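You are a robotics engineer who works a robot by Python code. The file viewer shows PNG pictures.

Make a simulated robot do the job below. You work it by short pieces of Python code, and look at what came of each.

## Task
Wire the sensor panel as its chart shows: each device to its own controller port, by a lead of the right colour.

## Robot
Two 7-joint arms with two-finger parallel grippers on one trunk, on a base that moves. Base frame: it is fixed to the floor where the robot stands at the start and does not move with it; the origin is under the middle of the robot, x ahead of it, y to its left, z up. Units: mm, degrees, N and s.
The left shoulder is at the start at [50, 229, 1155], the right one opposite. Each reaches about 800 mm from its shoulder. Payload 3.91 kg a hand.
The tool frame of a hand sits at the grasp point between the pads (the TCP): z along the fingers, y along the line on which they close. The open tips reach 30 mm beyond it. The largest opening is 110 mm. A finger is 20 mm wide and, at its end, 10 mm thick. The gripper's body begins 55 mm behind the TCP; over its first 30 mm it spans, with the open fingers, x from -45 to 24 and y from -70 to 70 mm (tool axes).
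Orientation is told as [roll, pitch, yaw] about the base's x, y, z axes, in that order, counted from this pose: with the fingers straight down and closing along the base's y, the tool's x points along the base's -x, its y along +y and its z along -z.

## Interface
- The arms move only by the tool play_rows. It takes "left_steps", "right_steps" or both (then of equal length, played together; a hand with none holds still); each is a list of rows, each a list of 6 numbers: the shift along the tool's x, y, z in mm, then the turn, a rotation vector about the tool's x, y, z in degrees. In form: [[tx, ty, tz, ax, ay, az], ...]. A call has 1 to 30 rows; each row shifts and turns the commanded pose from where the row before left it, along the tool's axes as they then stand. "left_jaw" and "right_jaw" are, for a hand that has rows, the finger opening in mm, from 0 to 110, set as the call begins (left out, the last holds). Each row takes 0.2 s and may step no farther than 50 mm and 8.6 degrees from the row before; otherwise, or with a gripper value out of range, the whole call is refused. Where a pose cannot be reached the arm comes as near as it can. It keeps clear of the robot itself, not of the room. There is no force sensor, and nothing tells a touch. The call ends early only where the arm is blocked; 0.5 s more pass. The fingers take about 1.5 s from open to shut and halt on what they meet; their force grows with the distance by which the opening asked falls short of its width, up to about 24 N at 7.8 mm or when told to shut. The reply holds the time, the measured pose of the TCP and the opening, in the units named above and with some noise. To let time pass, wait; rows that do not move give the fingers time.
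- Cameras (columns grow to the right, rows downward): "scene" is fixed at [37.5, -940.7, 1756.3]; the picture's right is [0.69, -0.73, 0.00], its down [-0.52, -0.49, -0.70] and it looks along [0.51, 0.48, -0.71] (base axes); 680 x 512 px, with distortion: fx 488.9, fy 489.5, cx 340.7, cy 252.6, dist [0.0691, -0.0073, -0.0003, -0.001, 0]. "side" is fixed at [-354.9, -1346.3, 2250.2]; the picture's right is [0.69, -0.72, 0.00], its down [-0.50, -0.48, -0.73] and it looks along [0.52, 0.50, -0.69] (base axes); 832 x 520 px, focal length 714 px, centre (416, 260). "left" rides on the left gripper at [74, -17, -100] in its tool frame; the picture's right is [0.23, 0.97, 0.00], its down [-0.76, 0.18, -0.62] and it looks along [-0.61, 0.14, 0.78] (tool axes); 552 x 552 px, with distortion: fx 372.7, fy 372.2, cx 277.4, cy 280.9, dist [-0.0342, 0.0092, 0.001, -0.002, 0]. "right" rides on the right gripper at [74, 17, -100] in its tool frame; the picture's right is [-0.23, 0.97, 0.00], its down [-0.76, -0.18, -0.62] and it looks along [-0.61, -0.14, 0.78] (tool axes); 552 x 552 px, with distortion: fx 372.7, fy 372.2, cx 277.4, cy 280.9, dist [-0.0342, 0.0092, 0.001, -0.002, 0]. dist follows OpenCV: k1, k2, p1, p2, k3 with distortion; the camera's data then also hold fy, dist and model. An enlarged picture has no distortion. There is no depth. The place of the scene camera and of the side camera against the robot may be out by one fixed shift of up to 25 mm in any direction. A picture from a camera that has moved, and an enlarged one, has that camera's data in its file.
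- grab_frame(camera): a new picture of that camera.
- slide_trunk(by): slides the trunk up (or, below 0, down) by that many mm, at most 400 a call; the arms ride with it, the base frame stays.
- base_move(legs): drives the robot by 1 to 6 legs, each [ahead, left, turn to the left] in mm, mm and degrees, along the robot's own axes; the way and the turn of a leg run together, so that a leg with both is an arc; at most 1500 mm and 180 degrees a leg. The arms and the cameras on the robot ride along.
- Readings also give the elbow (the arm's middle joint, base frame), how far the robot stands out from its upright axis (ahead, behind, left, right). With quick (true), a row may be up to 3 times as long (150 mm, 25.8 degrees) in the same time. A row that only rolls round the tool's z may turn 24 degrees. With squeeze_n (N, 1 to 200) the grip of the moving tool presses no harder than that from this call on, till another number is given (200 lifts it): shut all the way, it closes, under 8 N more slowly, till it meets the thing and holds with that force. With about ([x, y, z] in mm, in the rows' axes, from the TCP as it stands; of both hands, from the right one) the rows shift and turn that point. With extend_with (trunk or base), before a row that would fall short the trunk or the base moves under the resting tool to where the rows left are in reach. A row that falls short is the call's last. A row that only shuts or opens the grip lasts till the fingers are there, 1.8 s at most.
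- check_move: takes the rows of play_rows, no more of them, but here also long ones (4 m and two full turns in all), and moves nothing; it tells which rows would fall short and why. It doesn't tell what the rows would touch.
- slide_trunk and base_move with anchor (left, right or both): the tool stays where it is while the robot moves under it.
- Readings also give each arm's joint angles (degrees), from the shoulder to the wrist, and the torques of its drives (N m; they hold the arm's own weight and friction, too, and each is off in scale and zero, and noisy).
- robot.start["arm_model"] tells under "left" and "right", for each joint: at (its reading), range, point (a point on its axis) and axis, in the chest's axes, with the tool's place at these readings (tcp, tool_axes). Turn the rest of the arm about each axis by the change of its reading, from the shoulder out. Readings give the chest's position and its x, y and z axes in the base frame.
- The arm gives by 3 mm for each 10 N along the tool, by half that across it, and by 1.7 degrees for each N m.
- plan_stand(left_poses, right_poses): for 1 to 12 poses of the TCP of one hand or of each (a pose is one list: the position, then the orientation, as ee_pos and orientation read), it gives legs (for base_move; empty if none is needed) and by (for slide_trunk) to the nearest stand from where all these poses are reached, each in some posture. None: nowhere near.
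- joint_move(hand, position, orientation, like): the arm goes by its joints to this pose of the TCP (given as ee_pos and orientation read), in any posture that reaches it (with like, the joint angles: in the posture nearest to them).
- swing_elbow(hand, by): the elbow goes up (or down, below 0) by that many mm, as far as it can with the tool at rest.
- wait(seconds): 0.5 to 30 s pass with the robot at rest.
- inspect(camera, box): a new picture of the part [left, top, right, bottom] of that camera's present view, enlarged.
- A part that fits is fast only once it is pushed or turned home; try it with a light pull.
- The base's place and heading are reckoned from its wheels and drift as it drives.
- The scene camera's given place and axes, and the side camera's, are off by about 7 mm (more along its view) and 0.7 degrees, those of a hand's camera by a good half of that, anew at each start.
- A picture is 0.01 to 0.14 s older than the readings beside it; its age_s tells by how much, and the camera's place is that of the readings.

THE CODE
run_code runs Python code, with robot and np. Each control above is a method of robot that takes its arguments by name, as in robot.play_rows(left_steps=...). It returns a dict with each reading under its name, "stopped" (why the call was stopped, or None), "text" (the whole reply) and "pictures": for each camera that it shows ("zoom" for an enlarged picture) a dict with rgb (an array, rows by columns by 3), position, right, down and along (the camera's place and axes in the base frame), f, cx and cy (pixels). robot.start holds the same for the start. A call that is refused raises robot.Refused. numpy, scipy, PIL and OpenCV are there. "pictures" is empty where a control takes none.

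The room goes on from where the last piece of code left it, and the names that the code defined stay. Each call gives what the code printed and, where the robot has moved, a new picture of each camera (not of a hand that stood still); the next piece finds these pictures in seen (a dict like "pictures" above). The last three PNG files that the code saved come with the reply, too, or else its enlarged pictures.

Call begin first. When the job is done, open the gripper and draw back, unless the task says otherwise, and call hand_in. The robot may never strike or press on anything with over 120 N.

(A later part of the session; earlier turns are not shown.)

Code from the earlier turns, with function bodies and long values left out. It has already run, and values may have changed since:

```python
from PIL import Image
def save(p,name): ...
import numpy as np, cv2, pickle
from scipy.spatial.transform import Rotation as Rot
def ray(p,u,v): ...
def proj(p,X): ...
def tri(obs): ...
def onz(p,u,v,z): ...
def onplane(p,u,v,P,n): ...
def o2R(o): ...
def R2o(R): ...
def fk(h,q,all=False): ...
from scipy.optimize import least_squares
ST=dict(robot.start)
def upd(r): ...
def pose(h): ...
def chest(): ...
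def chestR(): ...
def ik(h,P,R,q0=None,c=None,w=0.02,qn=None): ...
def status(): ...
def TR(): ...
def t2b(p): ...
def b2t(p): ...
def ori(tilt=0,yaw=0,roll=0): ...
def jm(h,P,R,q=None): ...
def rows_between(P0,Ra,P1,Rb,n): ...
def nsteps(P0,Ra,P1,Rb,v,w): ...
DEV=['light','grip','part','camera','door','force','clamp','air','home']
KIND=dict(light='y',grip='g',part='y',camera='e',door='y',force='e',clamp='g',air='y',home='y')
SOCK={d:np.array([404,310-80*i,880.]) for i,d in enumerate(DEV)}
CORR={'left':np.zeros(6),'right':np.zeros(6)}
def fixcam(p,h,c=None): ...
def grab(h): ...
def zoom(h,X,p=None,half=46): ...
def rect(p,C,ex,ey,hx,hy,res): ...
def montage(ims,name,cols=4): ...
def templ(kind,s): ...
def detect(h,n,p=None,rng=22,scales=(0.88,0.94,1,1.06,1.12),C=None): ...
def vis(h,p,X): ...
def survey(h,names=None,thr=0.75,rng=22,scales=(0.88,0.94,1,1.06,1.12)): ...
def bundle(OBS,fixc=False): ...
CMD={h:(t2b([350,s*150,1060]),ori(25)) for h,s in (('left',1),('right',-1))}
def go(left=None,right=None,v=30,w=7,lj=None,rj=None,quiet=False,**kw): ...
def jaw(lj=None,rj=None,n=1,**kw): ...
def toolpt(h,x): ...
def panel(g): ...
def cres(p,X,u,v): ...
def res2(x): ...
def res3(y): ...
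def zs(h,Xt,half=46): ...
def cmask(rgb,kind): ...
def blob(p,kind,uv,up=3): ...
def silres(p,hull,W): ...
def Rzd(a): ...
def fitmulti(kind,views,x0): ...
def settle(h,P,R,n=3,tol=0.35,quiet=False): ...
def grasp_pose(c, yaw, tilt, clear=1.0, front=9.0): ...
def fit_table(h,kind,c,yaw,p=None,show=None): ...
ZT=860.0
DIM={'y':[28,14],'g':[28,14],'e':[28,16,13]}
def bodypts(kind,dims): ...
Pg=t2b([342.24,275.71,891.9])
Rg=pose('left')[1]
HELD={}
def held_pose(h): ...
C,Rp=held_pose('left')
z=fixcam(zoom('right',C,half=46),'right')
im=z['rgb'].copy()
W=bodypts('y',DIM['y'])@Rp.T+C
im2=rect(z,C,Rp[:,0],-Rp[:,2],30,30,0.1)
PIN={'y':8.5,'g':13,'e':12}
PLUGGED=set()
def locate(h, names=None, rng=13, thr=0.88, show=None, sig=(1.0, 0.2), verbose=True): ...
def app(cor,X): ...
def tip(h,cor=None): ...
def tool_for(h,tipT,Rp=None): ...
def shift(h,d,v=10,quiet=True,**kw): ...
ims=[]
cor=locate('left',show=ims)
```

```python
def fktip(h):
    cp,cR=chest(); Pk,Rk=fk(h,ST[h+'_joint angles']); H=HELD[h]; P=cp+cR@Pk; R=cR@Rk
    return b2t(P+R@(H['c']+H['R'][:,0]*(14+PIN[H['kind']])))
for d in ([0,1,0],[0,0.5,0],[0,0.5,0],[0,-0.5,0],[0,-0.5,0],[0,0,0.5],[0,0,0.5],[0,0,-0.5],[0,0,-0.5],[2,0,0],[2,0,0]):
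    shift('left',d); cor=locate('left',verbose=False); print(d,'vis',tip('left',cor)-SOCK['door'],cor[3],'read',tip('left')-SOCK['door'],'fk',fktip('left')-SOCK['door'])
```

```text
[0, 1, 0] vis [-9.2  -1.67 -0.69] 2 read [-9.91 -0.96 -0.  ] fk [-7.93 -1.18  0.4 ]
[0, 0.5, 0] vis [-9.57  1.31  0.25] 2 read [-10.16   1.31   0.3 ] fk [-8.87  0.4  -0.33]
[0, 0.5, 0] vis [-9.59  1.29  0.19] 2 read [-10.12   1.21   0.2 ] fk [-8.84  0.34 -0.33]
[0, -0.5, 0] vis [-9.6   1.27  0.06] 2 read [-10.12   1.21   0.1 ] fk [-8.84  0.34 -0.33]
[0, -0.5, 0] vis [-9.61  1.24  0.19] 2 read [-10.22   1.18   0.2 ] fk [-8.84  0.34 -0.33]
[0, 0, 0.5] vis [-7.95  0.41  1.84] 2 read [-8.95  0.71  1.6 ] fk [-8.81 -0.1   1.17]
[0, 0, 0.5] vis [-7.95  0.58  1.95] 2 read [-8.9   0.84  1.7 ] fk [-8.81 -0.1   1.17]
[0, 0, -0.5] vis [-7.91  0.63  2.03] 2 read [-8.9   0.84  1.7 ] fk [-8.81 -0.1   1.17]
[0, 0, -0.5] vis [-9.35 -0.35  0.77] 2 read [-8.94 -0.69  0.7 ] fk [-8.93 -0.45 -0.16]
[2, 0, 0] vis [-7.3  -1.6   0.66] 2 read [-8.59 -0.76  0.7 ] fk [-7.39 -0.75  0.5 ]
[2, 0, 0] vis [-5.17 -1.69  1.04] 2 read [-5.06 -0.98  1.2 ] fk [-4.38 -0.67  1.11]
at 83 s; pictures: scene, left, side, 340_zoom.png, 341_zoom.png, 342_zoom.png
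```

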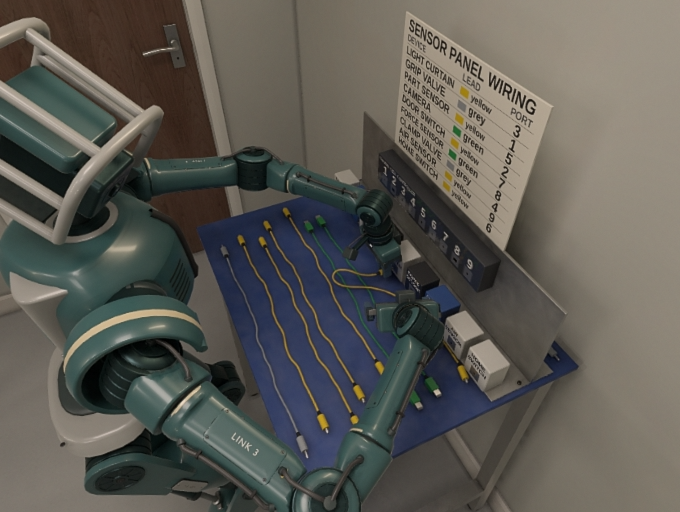

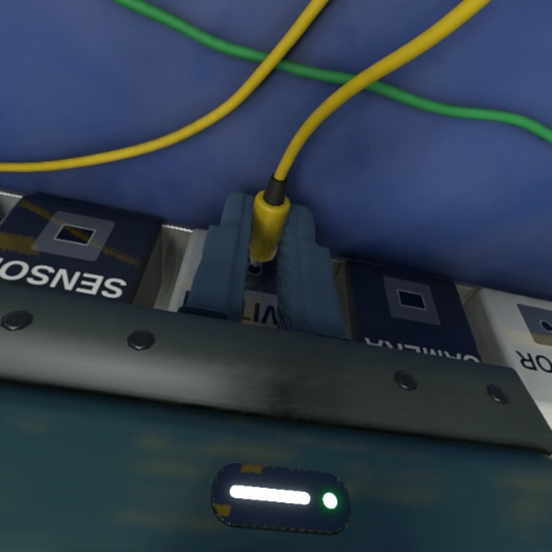

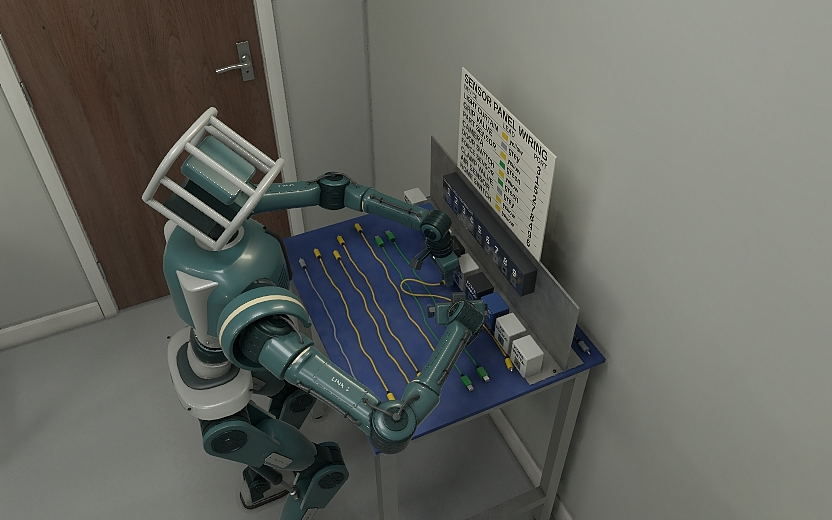

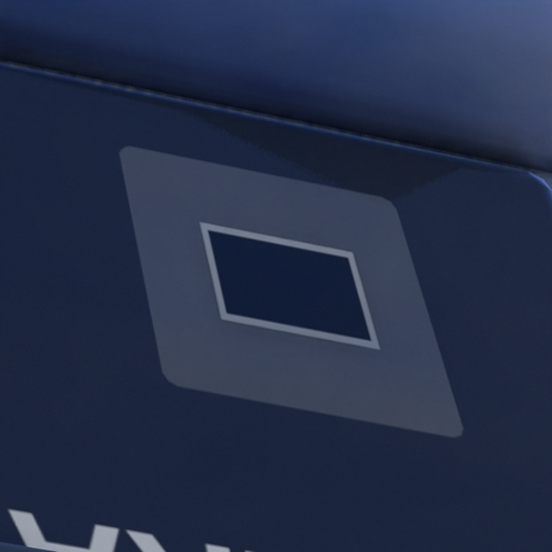

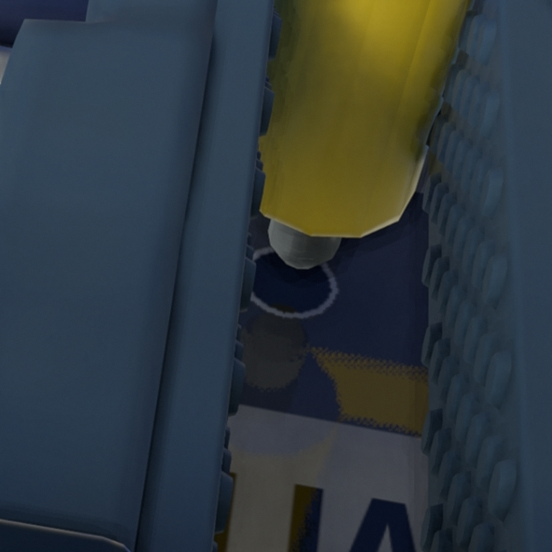

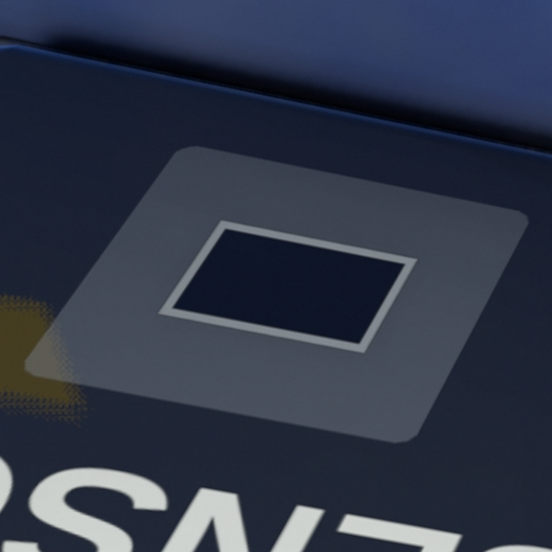

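```python
def cmdtip(h):
    H=HELD[h]; P,R=CMD[h]; return b2t(P+R@(H['c']+H['R'][:,0]*(14+PIN[H['kind']])))
def rep(h,n,ims=None,other=None):
    cor=locate(h,verbose=False); e=tip(h,cor)-SOCK[n]
    print('vis',e,cor[3],'read',tip(h)-SOCK[n],'cmd',cmdtip(h)-SOCK[n],'ori',np.array(ST[h+'_orientation']),'tq',np.array(ST[h+'_joint torques']),'w',ST[h+'_width'])
    if ims is not None:
        ims.append(cv2.resize(zs(h,SOCK[n]-[12,0,0],half=46)['rgb'][::-1,::-1],(368,368)))
        if other: ims.append(cv2.resize(zs(other,SOCK[n]-[12,0,0],half=46)['rgb'][::-1,::-1],(368,368)))
    return e
ims=[]
shift('left',[2,1.3,-0.8]); e=rep('left','door',ims,'right')
if np.hypot(e[1],e[2])<1.3:
    for k in range(3):
        shift('left',[4,0,0],v=2); e=rep('left','door',ims,'right')
        if e[0]<cmdtip('left')[0]-385-3: break
montage(ims,'a.png',4)
```

```text
vis [-4.49  0.97 -0.57] 2 read [-4.29  0.57 -0.6 ] cmd [-5.   2.3 -0.8] ori [ -0.2 -10.1 -21.4] tq [15.59 -0.42  5.33  1.3  -0.18  0.22 -0.11] w 12.5
vis [-2.    0.22  1.  ] 2 read [-1.61  0.46  0.85] cmd [-1.   2.3 -0.8] ori [ -0.2 -10.  -21.4] tq [15.95  0.52  4.99  0.56 -0.62  0.09 -0.05] w 12.5
vis [ 3.82 -0.36  0.88] 2 read [3.26 0.65 0.66] cmd [ 3.   2.3 -0.8] ori [ -0.3  -9.8 -21.4] tq [16.86  0.75  4.54 -0.53 -1.22  0.47 -0.05] w 12.5
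vis [4.98 1.43 2.3 ] 2 read [3.7  0.42 1.37] cmd [ 7.   2.3 -0.8] ori [ -0.3  -9.4 -21.5] tq [18.37  1.67  4.95 -1.41 -2.02  1.54 -0.08] w 12.5
at 85 s; pictures: scene, left, side, a.png
```

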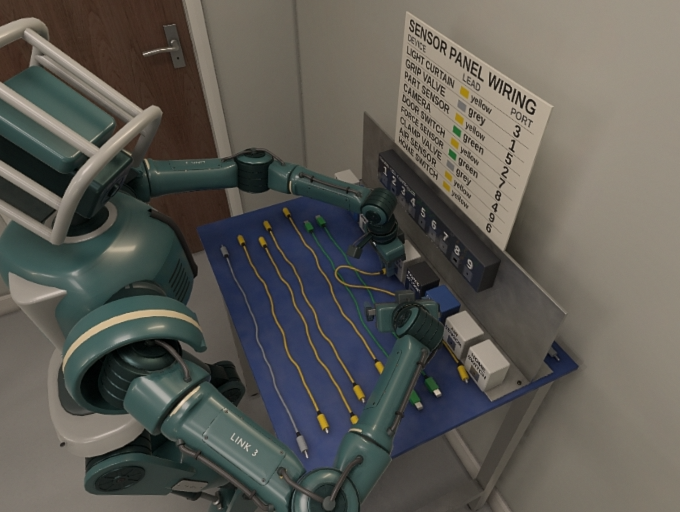

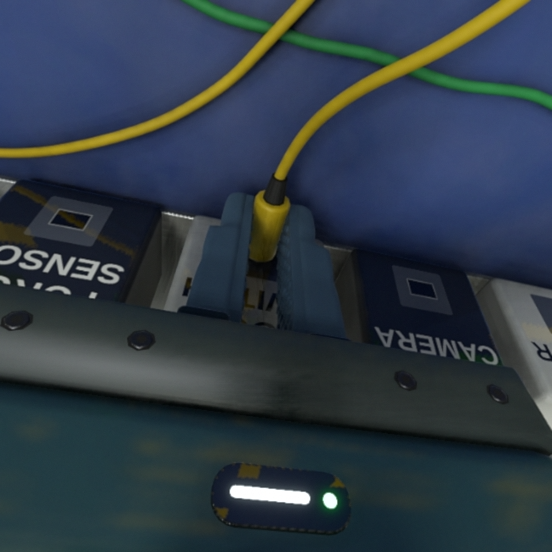

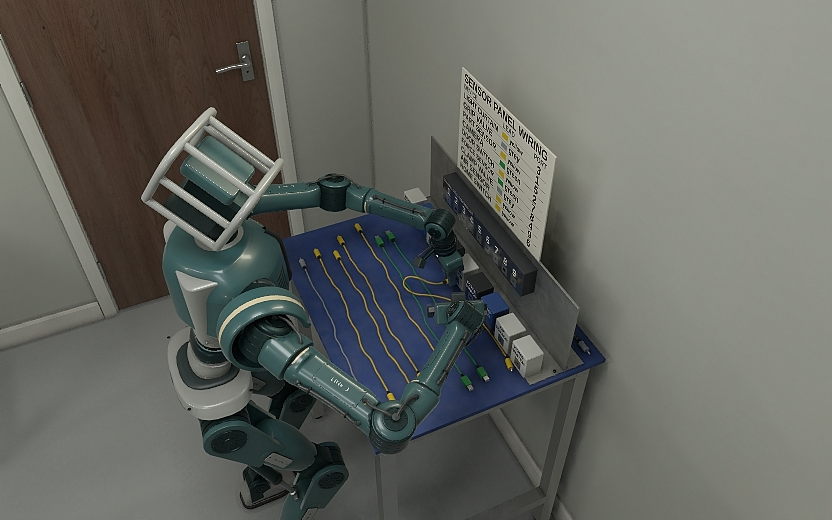

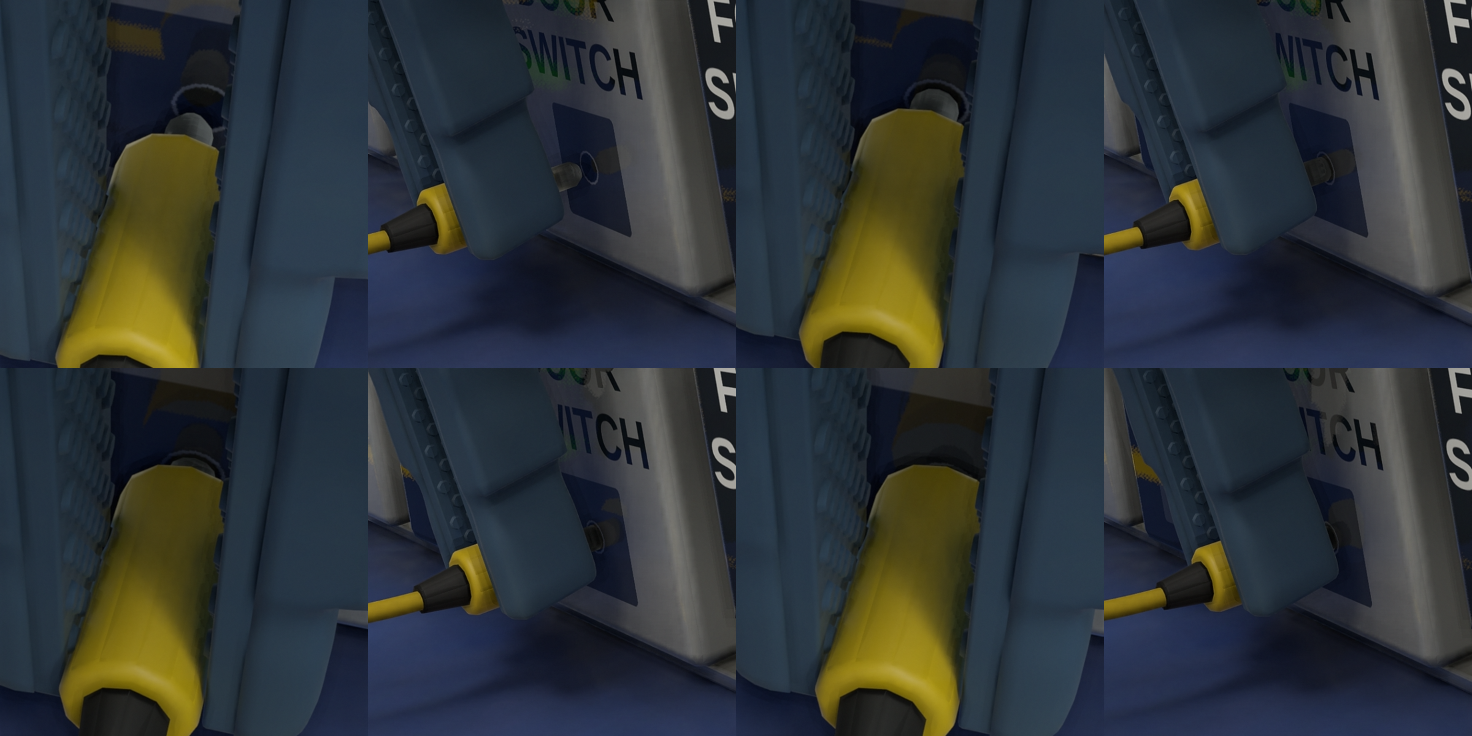

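```python
TQ0={'left':np.array([15.7,0,5.2,1.0,-0.3,0.15,-0.08])}
def force(h):
    # force that the hand exerts on the plug/socket, table axes
    cp,cR=chest(); P,R,pts,axs=fk(h,ST[h+'_joint angles'],True); X=P+R@np.array([-10,0,25.])
    J=np.cross(axs,X-pts)/1000; w=1/np.array([1.2,1,0.8,0.6,0.3,0.2,0.2]); d=np.array(ST[h+'_joint torques'])-TQ0[h]
    F=np.linalg.lstsq(J*w[:,None],d*w,rcond=None)[0]; return (cR@F)@TR()
print(force('left'))
ims=[]
for k in range(3):
    shift('left',[2.5,0,0],v=2); e=rep('left','door',ims,'right'); print('   F',force('left'))
    if force('left')[0]>22: break
montage(ims,'a.png',4)
```

```text
[10.93 -0.28 -1.63]
vis [ 6.41 -0.77  0.15] 2 read [ 6.88 -0.12  0.52] cmd [ 9.5  2.3 -0.8] ori [ -0.2  -9.5 -21.5] tq [17.7   0.81  4.8  -0.7  -1.65  1.3  -0.08] w 12.5
   F [ 8.56 -0.63 -1.53]
vis [8.5  0.75 0.  ] 2 read [8.15 0.53 0.63] cmd [12.   2.3 -0.8] ori [ -0.2  -9.3 -21.5] tq [19.09  2.2   4.94 -1.41 -2.39  2.03 -0.12] w 12.5
   F [13.59 -0.84 -1.62]
vis [8.34 0.28 0.76] 2 read [8.24 0.51 0.59] cmd [14.5  2.3 -0.8] ori [ -0.2  -9.  -21.5] tq [20.37  2.41  5.48 -2.36 -3.15  2.9  -0.15] w 12.5
   F [18.98 -1.8  -1.76]
at 87 s; pictures: scene, left, side, a.png
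```

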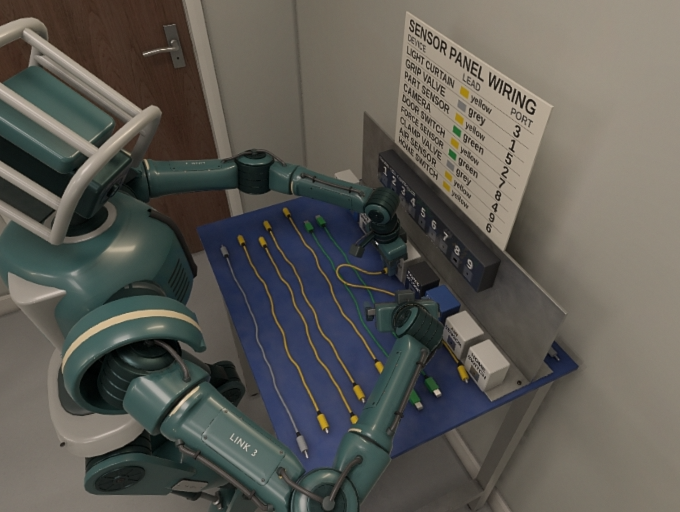

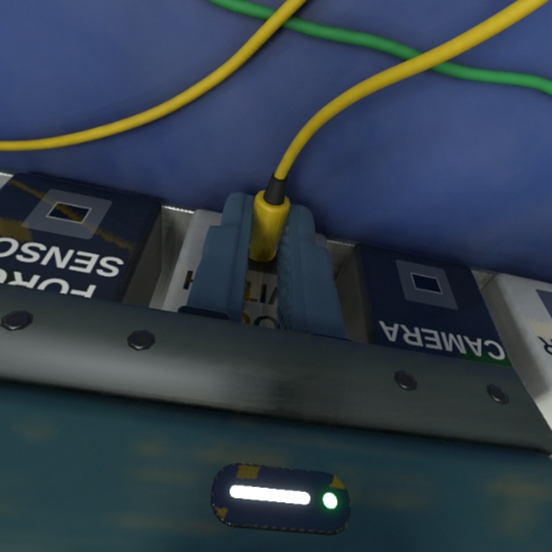

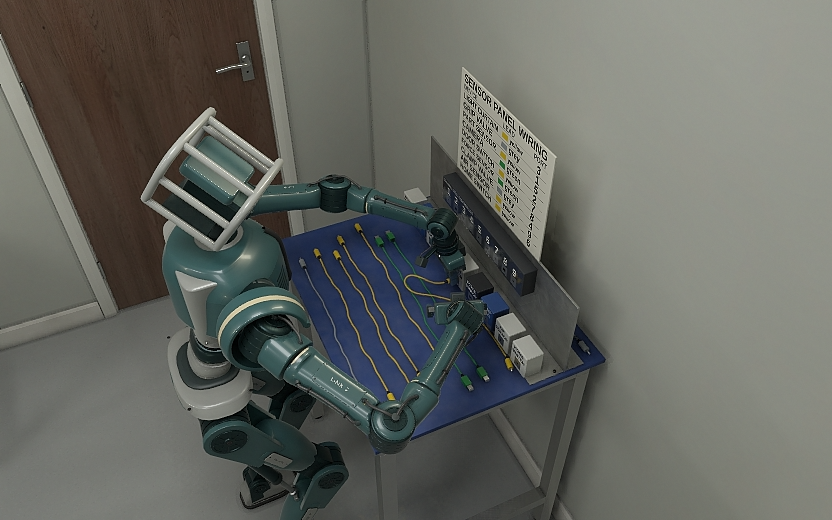

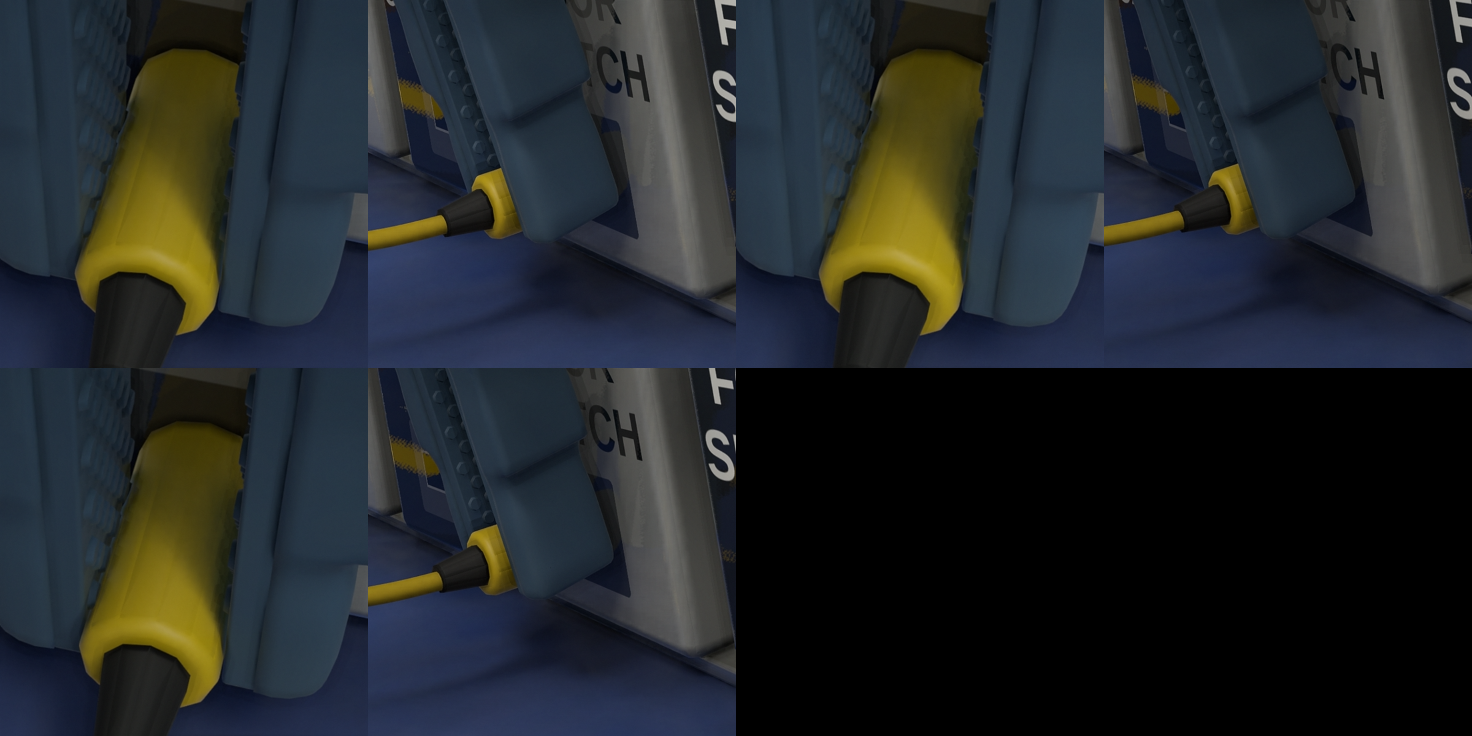

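```python
shift('left',[-6,-1,0.5],v=3); e=rep('left','door'); print('   F',force('left'))
shift('left',[-2,0,0],v=2); e=rep('left','door'); print('   F',force('left'))
shift('left',[6,0,0],v=2); e=rep('left','door'); print('   F',force('left'))
shift('left',[-3,0,0],v=2); e=rep('left','door'); print('   F',force('left'))
jaw(lj=30); PLUGGED.add('door')
shift('left',[-12,0,40],v=10); shift('left',[-50,30,50],v=20)
go(right=(t2b([330,-150,965]),ori(55,80)),v=20)
upd(robot.wait(seconds=0.5))
z=zs('right',SOCK['door']-[14,0,0]); montage([z['rgb'][::-1,::-1],rect(z,t2b(SOCK['door']-[14,0,0]),TR()[:,0],[0,0,-1],30,27,0.1)],'a.png',2)
```

```text
vis [8.04 0.4  1.95] 2 read [8.19 0.49 0.67] cmd [ 8.5  1.3 -0.3] ori [ -0.2  -9.6 -21.5] tq [18.06  1.21  4.51  0.11 -1.13  0.89 -0.01] w 12.5
   F [ 5.44 -0.1  -0.05]
vis [9.28 0.23 0.53] 2 read [8.23 0.44 0.75] cmd [ 6.5  1.3 -0.3] ori [ -0.4 -10.  -21.5] tq [16.45  0.91  4.62  0.53 -0.8   0.09  0.03] w 12.5
   F [1.39 1.4  0.18]
vis [ 8.26 -0.55  1.17] 2 read [8.14 0.43 0.68] cmd [12.5  1.3 -0.3] ori [ -0.2  -9.2 -21.5] tq [19.84  1.46  5.39 -1.5  -2.28  2.07 -0.08] w 12.5
   F [13.18 -1.26 -0.22]
vis [9.84 0.77 0.74] 2 read [8.23 0.43 0.67] cmd [ 9.5  1.3 -0.3] ori [ -0.2  -9.4 -21.5] tq [18.24  0.99  4.9  -0.23 -1.76  1.41  0.02] w 12.5
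   F [ 8.77 -0.87 -0.5 ]
widths 29.3 110.1
right at [ 328.92 -149.15  962.4 ] err [-1.08  0.85 -2.6 ] [0.05 0.28 0.18] w 110.1
at 95 s; pictures: scene, right, left, side, a.png
```

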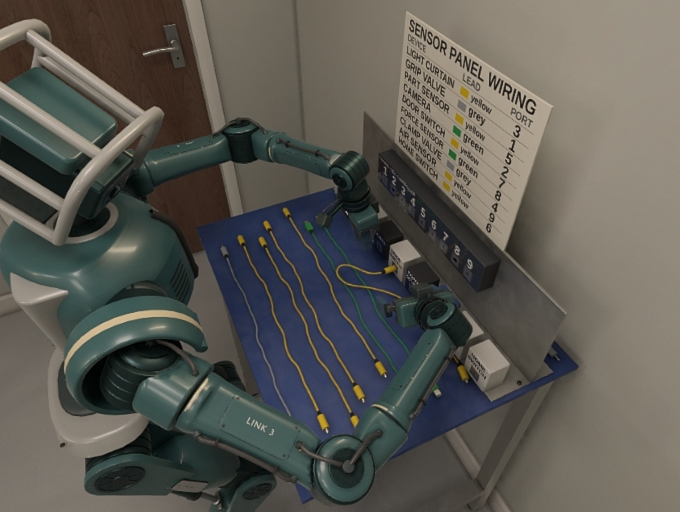

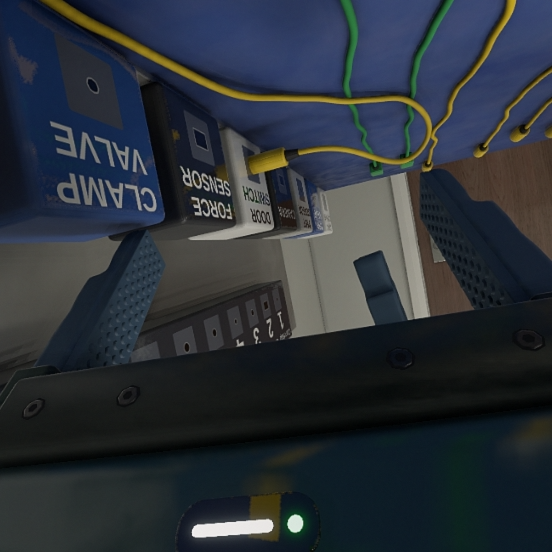

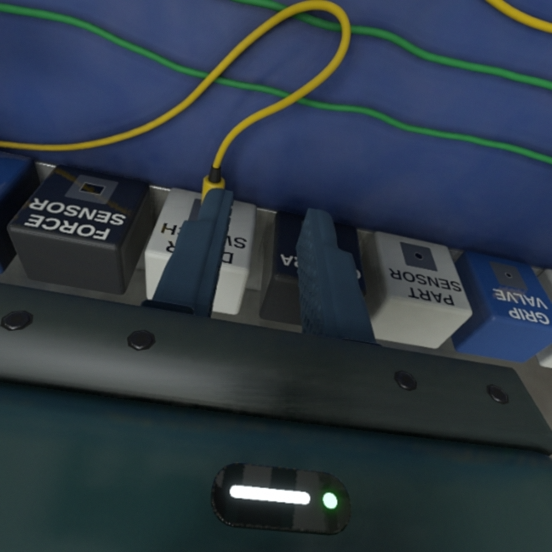

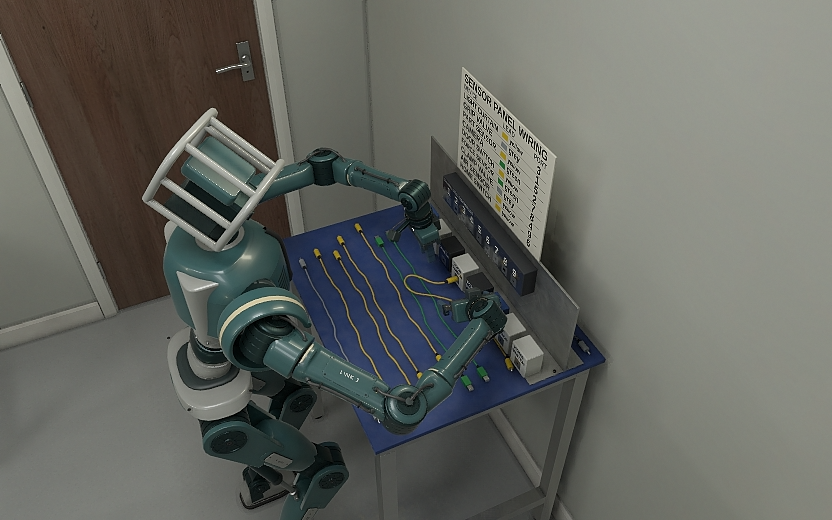

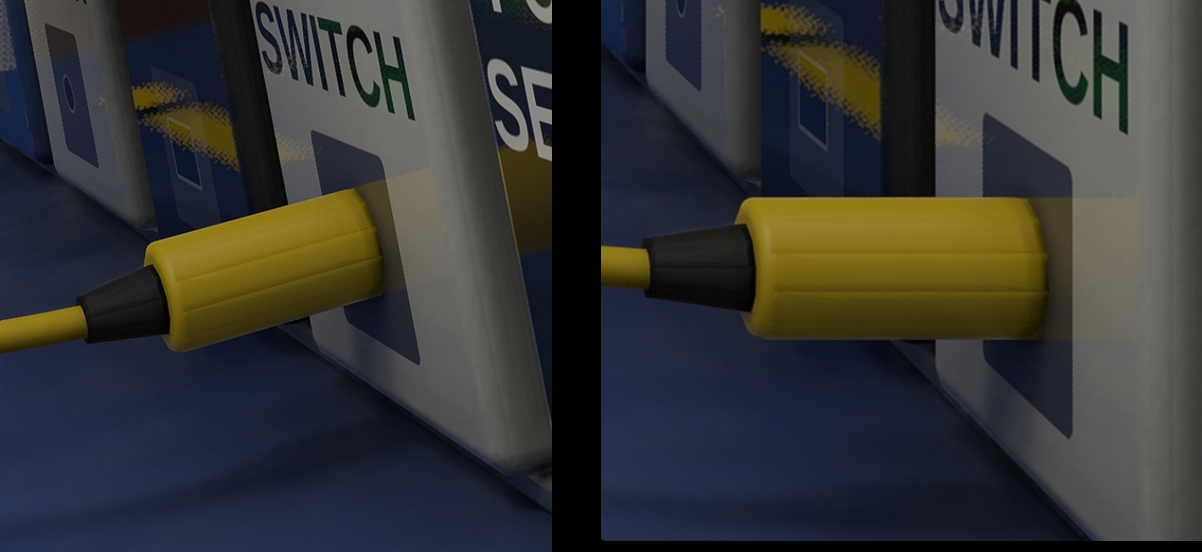

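```python
def boxpts(x,y,z,st=10):
    g=[np.linspace(a,b,max(2,int(np.ceil((b-a)/st))+1)) for a,b in (x,y,z)]
    G=np.stack(np.meshgrid(*g,indexing='ij'),-1); m=np.zeros(G.shape[:3],bool); m[[0,-1]]=1;m[:,[0,-1]]=1;m[:,:,[0,-1]]=1
    return G[m]
def grippts(h,w):
    s=-17 if h=='left' else 17; o={}
    f=[]
    for sg in(-1,1):
        a=boxpts((-10,10),(w/2,w/2+10),(8,30),5); b=boxpts((-11,11),(w/2,w/2+17),(-55,8),8)
        f+= [a*[1,sg,1],b*[1,sg,1]]
    o['finger']=np.vstack(f); o['body']=boxpts((-45,24),(-70,70),(-85,-55)); o['wrist']=boxpts((-45,45),(-45,45),(-235,-85),15)
    o['cam']=boxpts((55,100),(s-25,s+25),(-135,-88),12); return o
ENV={'table':([-15,-395,780],[605,395,860]),'ctrl':([445,-212,985],[485,212,1066]),'plate':([482,-380,860],[490,380,1100]),'chart':([486,-225,1090],[496,225,1395]),'wall':([607,-2000,0],[700,2000,2500])}
for d in DEV: ENV[d]=([385,SOCK[d][1]-31,860],[450,SOCK[d][1]+31,936.5])
def clearance(h,P,R,w,skip=()):
    best=(1e9,None,None); env=dict(ENV)
    for n in PLUGGED: env['plug '+n]=(SOCK[n]-[38,8,7],SOCK[n]+[0,8,7])
    for part,G in grippts(h,w).items():
        X=b2t(G@R.T+P)
        for n,(lo,hi) in env.items():
            if n in skip: continue
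            q=np.maximum(np.array(lo)-X,X-np.array(hi)); d=(np.linalg.norm(np.maximum(q,0),axis=1)+np.minimum(q.max(1),0)).min()
            if d<best[0]: best=(round(float(d),1),part,n)
    return best
from scipy.spatial import cKDTree
def interp(A,B,t): return A[0]+(np.array(B[0])-A[0])*t, A[1]@Rot.from_rotvec(Rot.from_matrix(A[1].T@B[1]).as_rotvec()*t).as_matrix()
def mv(left=None,right=None,margin=4,hm=25,skip=(),**kw):
    T={'left':left,'right':right}; W={'left':max(ST['left_width'],kw.get('lj') or 0),'right':max(ST['right_width'],kw.get('rj') or 0)}
    c0={h:clearance(h,*CMD[h],W[h],skip)[0] for h in T}
    for t in np.linspace(0,1,13)[1:]:
        ps={h:interp(CMD[h],T[h],t) if T[h] is not None else CMD[h] for h in T}
        for h in T:
            if T[h] is None: continue
            c=clearance(h,*ps[h],W[h],skip)
            if c[0]<min(margin,c0[h]-0.5): raise RuntimeError('clearance %s %s at t=%.2f'%(h,c,t))
        if np.linalg.norm(ps['left'][0]-ps['right'][0])<450:
            A,B=[np.vstack(list(grippts(h,W[h]).values()))@ps[h][1].T+ps[h][0] for h in T]
            d=cKDTree(A).query(B)[0].min()
            if d<hm: raise RuntimeError('hands %.0f apart at t=%.2f'%(d,t))
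    if not go(left,right,**kw): raise RuntimeError('move stopped')
print(clearance('right',*CMD['right'],110))
mv(right=(t2b([300,-170,1020]),ori(50,70)),rj=40,v=15)
mv(left=(t2b([200,300,1080]),ori(10,30)),right=(t2b([130,-330,1100]),ori(10,-30)),v=30)
upd(robot.wait(seconds=0.5))
for cam in ('scene','side'):
    CORR[cam]=np.zeros(6); p=grab(cam); o=[]
    for n in SOCK:
        if n in PLUGGED: continue
        d=detect(cam,n,p,36,(0.94,)); o.append(d)
    print([(d['n'],round(d['sc'],2),d['X']-SOCK[d['n']]) for d in o]); globals()['O_'+cam]=o
montage([cv2.resize(d['im'],(150,150)) for d in O_scene+O_side],'a.png',9)
```

```text
(3.1, 'finger', 'clamp')
right at [ 298.91 -168.97 1019.3 ] err [-1.09  1.03 -0.7 ] [0.02 0.06 0.15] w 40.4
left at [ 199.4   299.45 1079.  ] err [-0.6  -0.55 -1.  ] [-0.26 -0.15  0.12] w 29.5
right at [ 130.27 -329.63 1100.6 ] err [0.27 0.37 0.6 ] [-0.12  0.19  0.04] w 40.4
[('light', 0.23, array([ -0.  , -12.62,  29.  ])), ('grip', 0.21, array([-0.  , 22.76, 24.74])), ('part', 0.37, array([-0.  ,  2.87, 18.39])), ('camera', 0.33, array([ -0.  , -25.  ,  19.75])), ('force', 0.42, array([  0., -25.,  21.])), ('clamp', 0.17, array([  0.  , -10.32,  28.61])), ('air', 0.32, array([  0.  , -11.62,  29.  ])), ('home', 0.32, array([-0.  , 14.62, 23.74])), ('p1', 0.25, array([ 0.  , -1.18,  8.96])), ('p2', 0.47, array([ 0.  , 25.  , 11.25])), ('p3', 0.4, array([-0.  ,  9.67, 10.77])), ('p4', 0.76, array([ -0.  , -28.5 ,  25.86])), ('p5', 0.87, array([  0.  , -26.83,  26.19])), ('p6', 0.87, array([ 0.  , 17.12, 26.17])), ('p7', 0.83, array([ -0.  , -23.4 ,  26.66])), ('p8', 0.47, array([ -0.  , -21.63,  25.  ])), ('p9', 0.89, array([ -0.  , -19.92,  27.19]))]
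[('light', 0.81, array([ -0.  , -28.25,  29.  ])), ('grip', 0.61, array([ -0.  , -26.88,  29.  ])), ('part', 0.49, array([ -0.  , -25.87,  29.  ])), ('camera', 0.43, array([ -0.  , -25.  ,  14.25])), ('force', 0.43, array([  0.  , -24.79,  15.3 ])), ('clamp', 0.18, array([  0.  , -11.15,  23.2 ])), ('air', 0.33, array([  0.  , -23.05,  11.75])), ('home', 0.36, array([ -0.  , -28.09,  23.9 ])), ('p1', 0.84, array([  0.  , -23.27,  24.21])), ('p2', 0.91, array([  0.  , -22.47,  24.31])), ('p3', 0.88, array([  0.  , -22.12,  24.61])), ('p4', 0.73, array([ -0.  , -21.39,  24.68])), ('p5', 0.88, array([  0.  , -20.71,  24.92])), ('p6', 0.88, array([-0.  , 23.32, 24.88])), ('p7', 0.88, array([ -0.  , -19.35,  25.32])), ('p8', 0.82, array([ -0.  , -18.63,  25.  ])), ('p9', 0.9, array([  0.  , -17.85,  25.69]))]
at 101 s; pictures: scene, right, left, side, a.png
```

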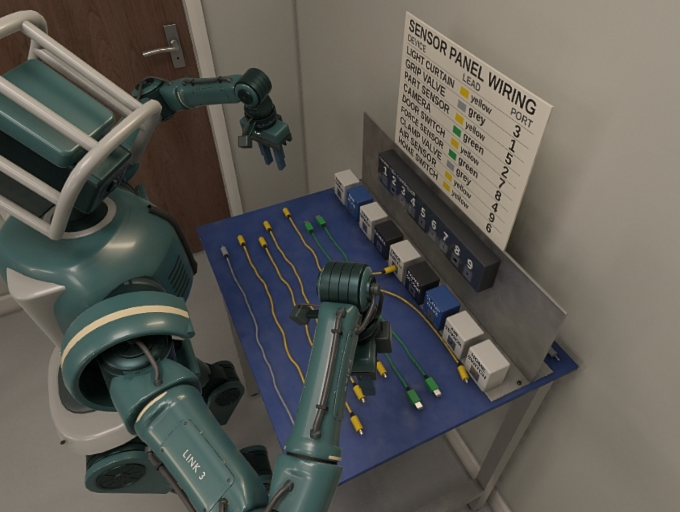

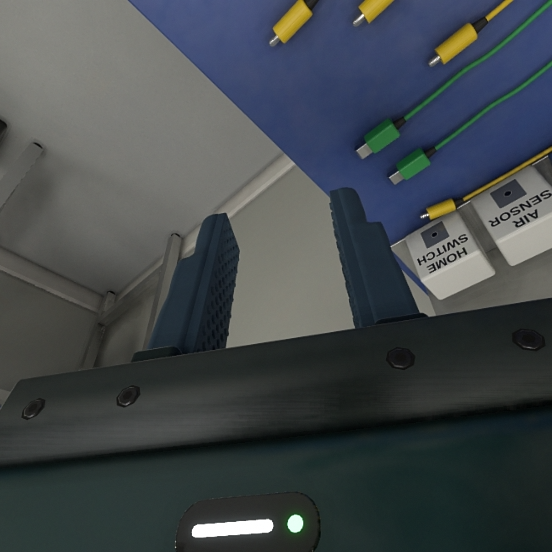

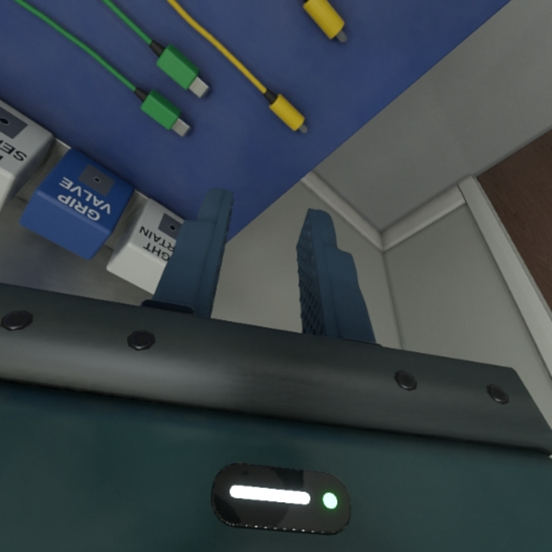

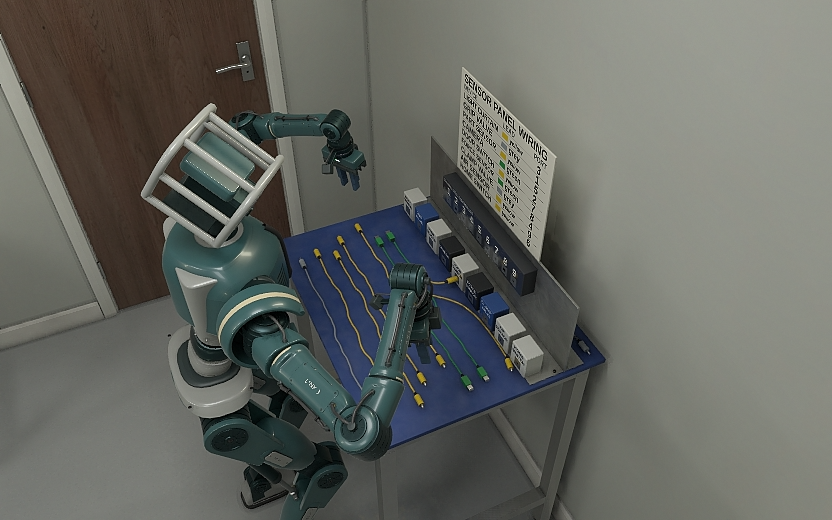

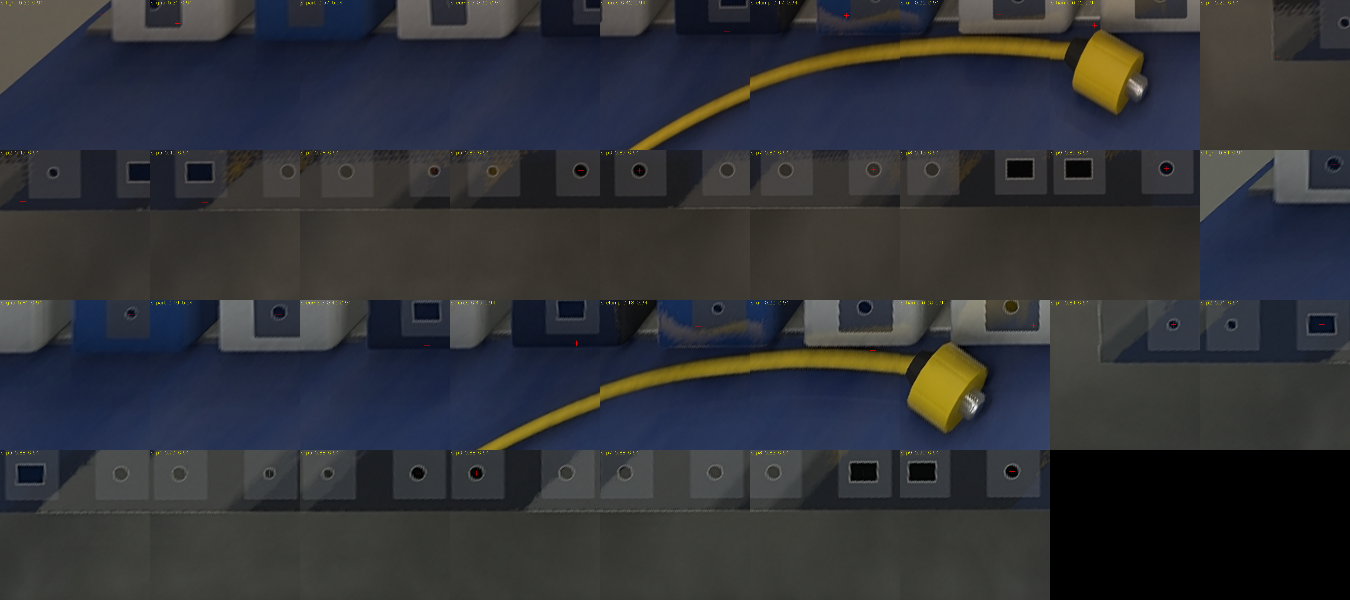

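```python
def calfixed(cam,guess=None):
    p=grab(cam); o=[]
    for n in SOCK:
        if n in PLUGGED: continue
        g=guess(n) if guess else np.zeros(3)
        d=detect(cam,n,p,16+(4 if KIND[n]=='e' else 0),(0.94,),C=t2b(SOCK[n]+g))
        if d['sc']>0.7: o.append(d)
    f=lambda x: np.r_[np.concatenate([cres(fixcam(d['cam'],cam,x),t2b(SOCK[d['n']]),d['u'],d['v']) for d in o])/0.3,x[:3]/20,x[3:]/0.7]
    s=least_squares(f,CORR[cam],loss='soft_l1',f_scale=2); CORR[cam]=s.x; print(cam,len(o),s.x,np.sqrt(np.mean(s.fun[:-6]**2))*0.3)
calfixed('scene',lambda n:np.array([0,-29,27 if n[0]=='p' and n!='part' else 35.]))
calfixed('side',lambda n:np.array([0,-23,25 if n[0]=='p' and n!='part' else 31.]))
def ortho(p,z=866,res=0.8,F=(-30,480),L=(-420,420),grid=True):
    C=t2b([(F[0]+F[1])/2,(L[0]+L[1])/2,z]); im=rect(p,C,-TR()[:,1],-TR()[:,0],(L[1]-L[0])/2,(F[1]-F[0])/2,res).copy()
    if grid:
        for f in range(int(np.ceil(F[0]/50))*50,F[1],50):
            for l in range(int(np.ceil(L[0]/50))*50,L[1],50): cv2.circle(im,(int((L[1]-l)/res),int((F[1]-f)/res)),1,(255,255,255),-1)
            cv2.putText(im,str(f),(2,int((F[1]-f)/res)+4),0,0.4,(255,255,255),1)
        for l in range(int(np.ceil(L[0]/50))*50,L[1],50): cv2.putText(im,str(l),(int((L[1]-l)/res)-14,im.shape[0]-4),0,0.4,(255,255,255),1)
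    return im
def top(name='top.png',cam='side',**kw):
    box=[270,170,570,470] if cam=='side' else [190,150,560,510]
    z=fixcam(robot.inspect(camera=cam,box=box)['pictures']['zoom'],cam); Image.fromarray(ortho(z,**kw)).save(name); return z
top('a.png','side'); z=top('b.png','scene')
```

```text
scene 13 [-16.6    4.4  -10.53   0.07  -0.14   0.28] 0.026759981952645194
side 15 [-18.2   -2.3  -11.62  -0.25   0.17   0.22] 0.021788384957496475
at 101 s; pictures: a.png, b.png
```

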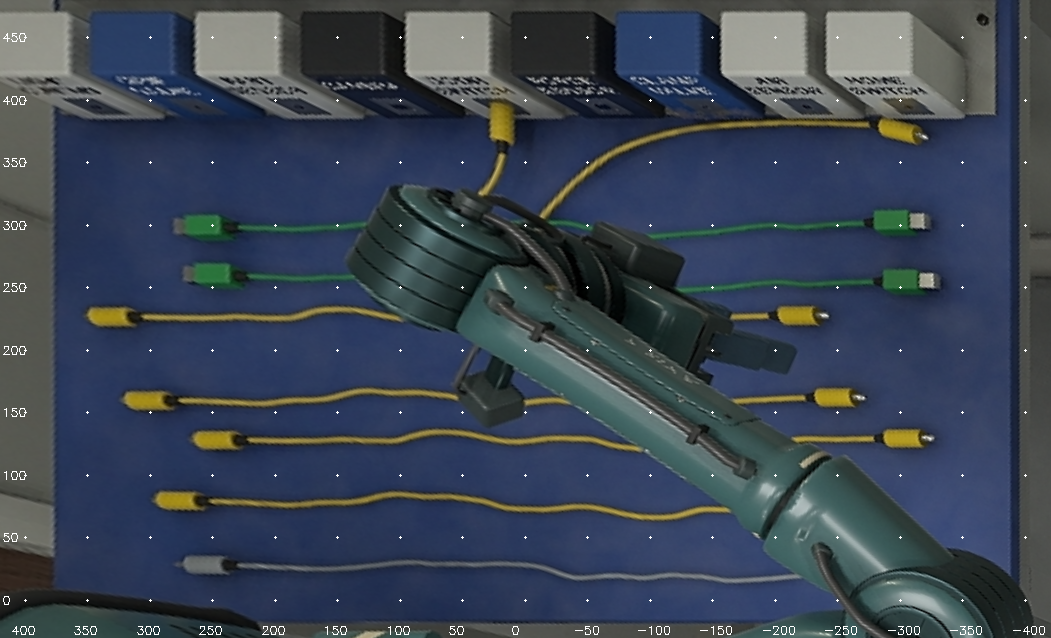

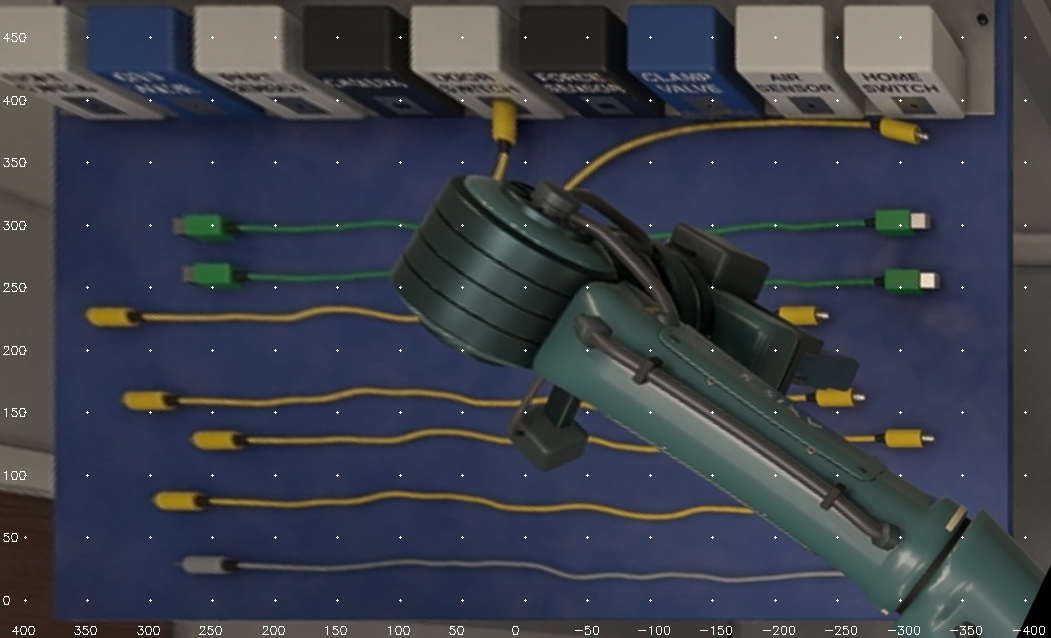

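```python
def grasp_pose(c,yaw,tilt,clear=1.0,front=9.5):
    R=ori(tilt,yaw); d=TR()@Rzd(yaw)[:,0]; t=np.radians(tilt)
    fc=t2b([c[0],c[1],ZT+clear+20*np.sin(t)])+front*d
    return fc-R@np.array([-10,0,30.]),R
def up(PR,dz): return (PR[0]+np.array([0,0,dz]),PR[1])
def fkpos(h):
    cp,cR=chest(); Pk,Rk=fk(h,ST[h+'_joint angles']); return cp+cR@Pk
def hover(kind,G,tilt=20,w=30,dz=22,high=70):
    # G: hand -> (F,L,yaw)
    kw={h[0]+'j':w for h in G}
    mv(**{h:up(grasp_pose(g[:2],g[2],tilt),high) for h,g in G.items()},quiet=True,**kw)
    mv(**{h:up(grasp_pose(g[:2],g[2],tilt),dz) for h,g in G.items()},v=15)
    out={};ims=[]
    for h,g in G.items():
        c,im=fit_table(h,kind,g[:2],g[2]); out[h]=c; ims.append(im)
    montage(ims,'a.png',2); return out
mv(left=(t2b([260,250,1000]),ori(20,80)),right=(t2b([260,-280,1000]),ori(20,-80)))
G=hover('e',{'left':(299,251,90),'right':(301,-298,-90)}); status()
```

```text
left at [260.52 248.24 999.8 ] err [ 0.52 -1.76 -0.2 ] [-0.08  0.11  0.31] w 29.5
right at [ 259.45 -280.49  999.2 ] err [-0.55 -0.49 -0.8 ] [-0.08 -0.11  0.21] w 40.4
left at [299.98 240.08 914.1 ] err [ 0.98 -0.77 -0.51] [-0.3  -0.1   0.34] w 29.5
right at [ 301.6  -286.73  913.7 ] err [ 0.6   1.11 -0.91] [0.1  0.28 0.47] w 30.5
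left plug [297.53 251.07  90.51] rms 0.12
right plug [ 302.69 -297.82  -89.87] rms 0.27
left [ 705.7 -218.1  914.1] [ -0.1 -19.7  68.8] w 29.5 q [ 83.6  33.6 -92.5  83.6  72.8 -98.6 140.3] elb [ 565.7   -2.7 1128. ]
right [ 513.5 -708.6  913.7] [  -0.3  -19.9 -111. ] w 30.5 q [ 79.5  41.8 -86.4  84.9  68.1 -99.7 132.2] elb [ 250.6 -742.8 1115.5]
t 105.3 base [134.4, -241.9, -21.4] chest [134.7, -243.6, 1160.5] [579.0, 295.0, 447.0, 485.0] [-381.0, 122.0]
at 105 s; pictures: scene, right, left, side, a.png
```

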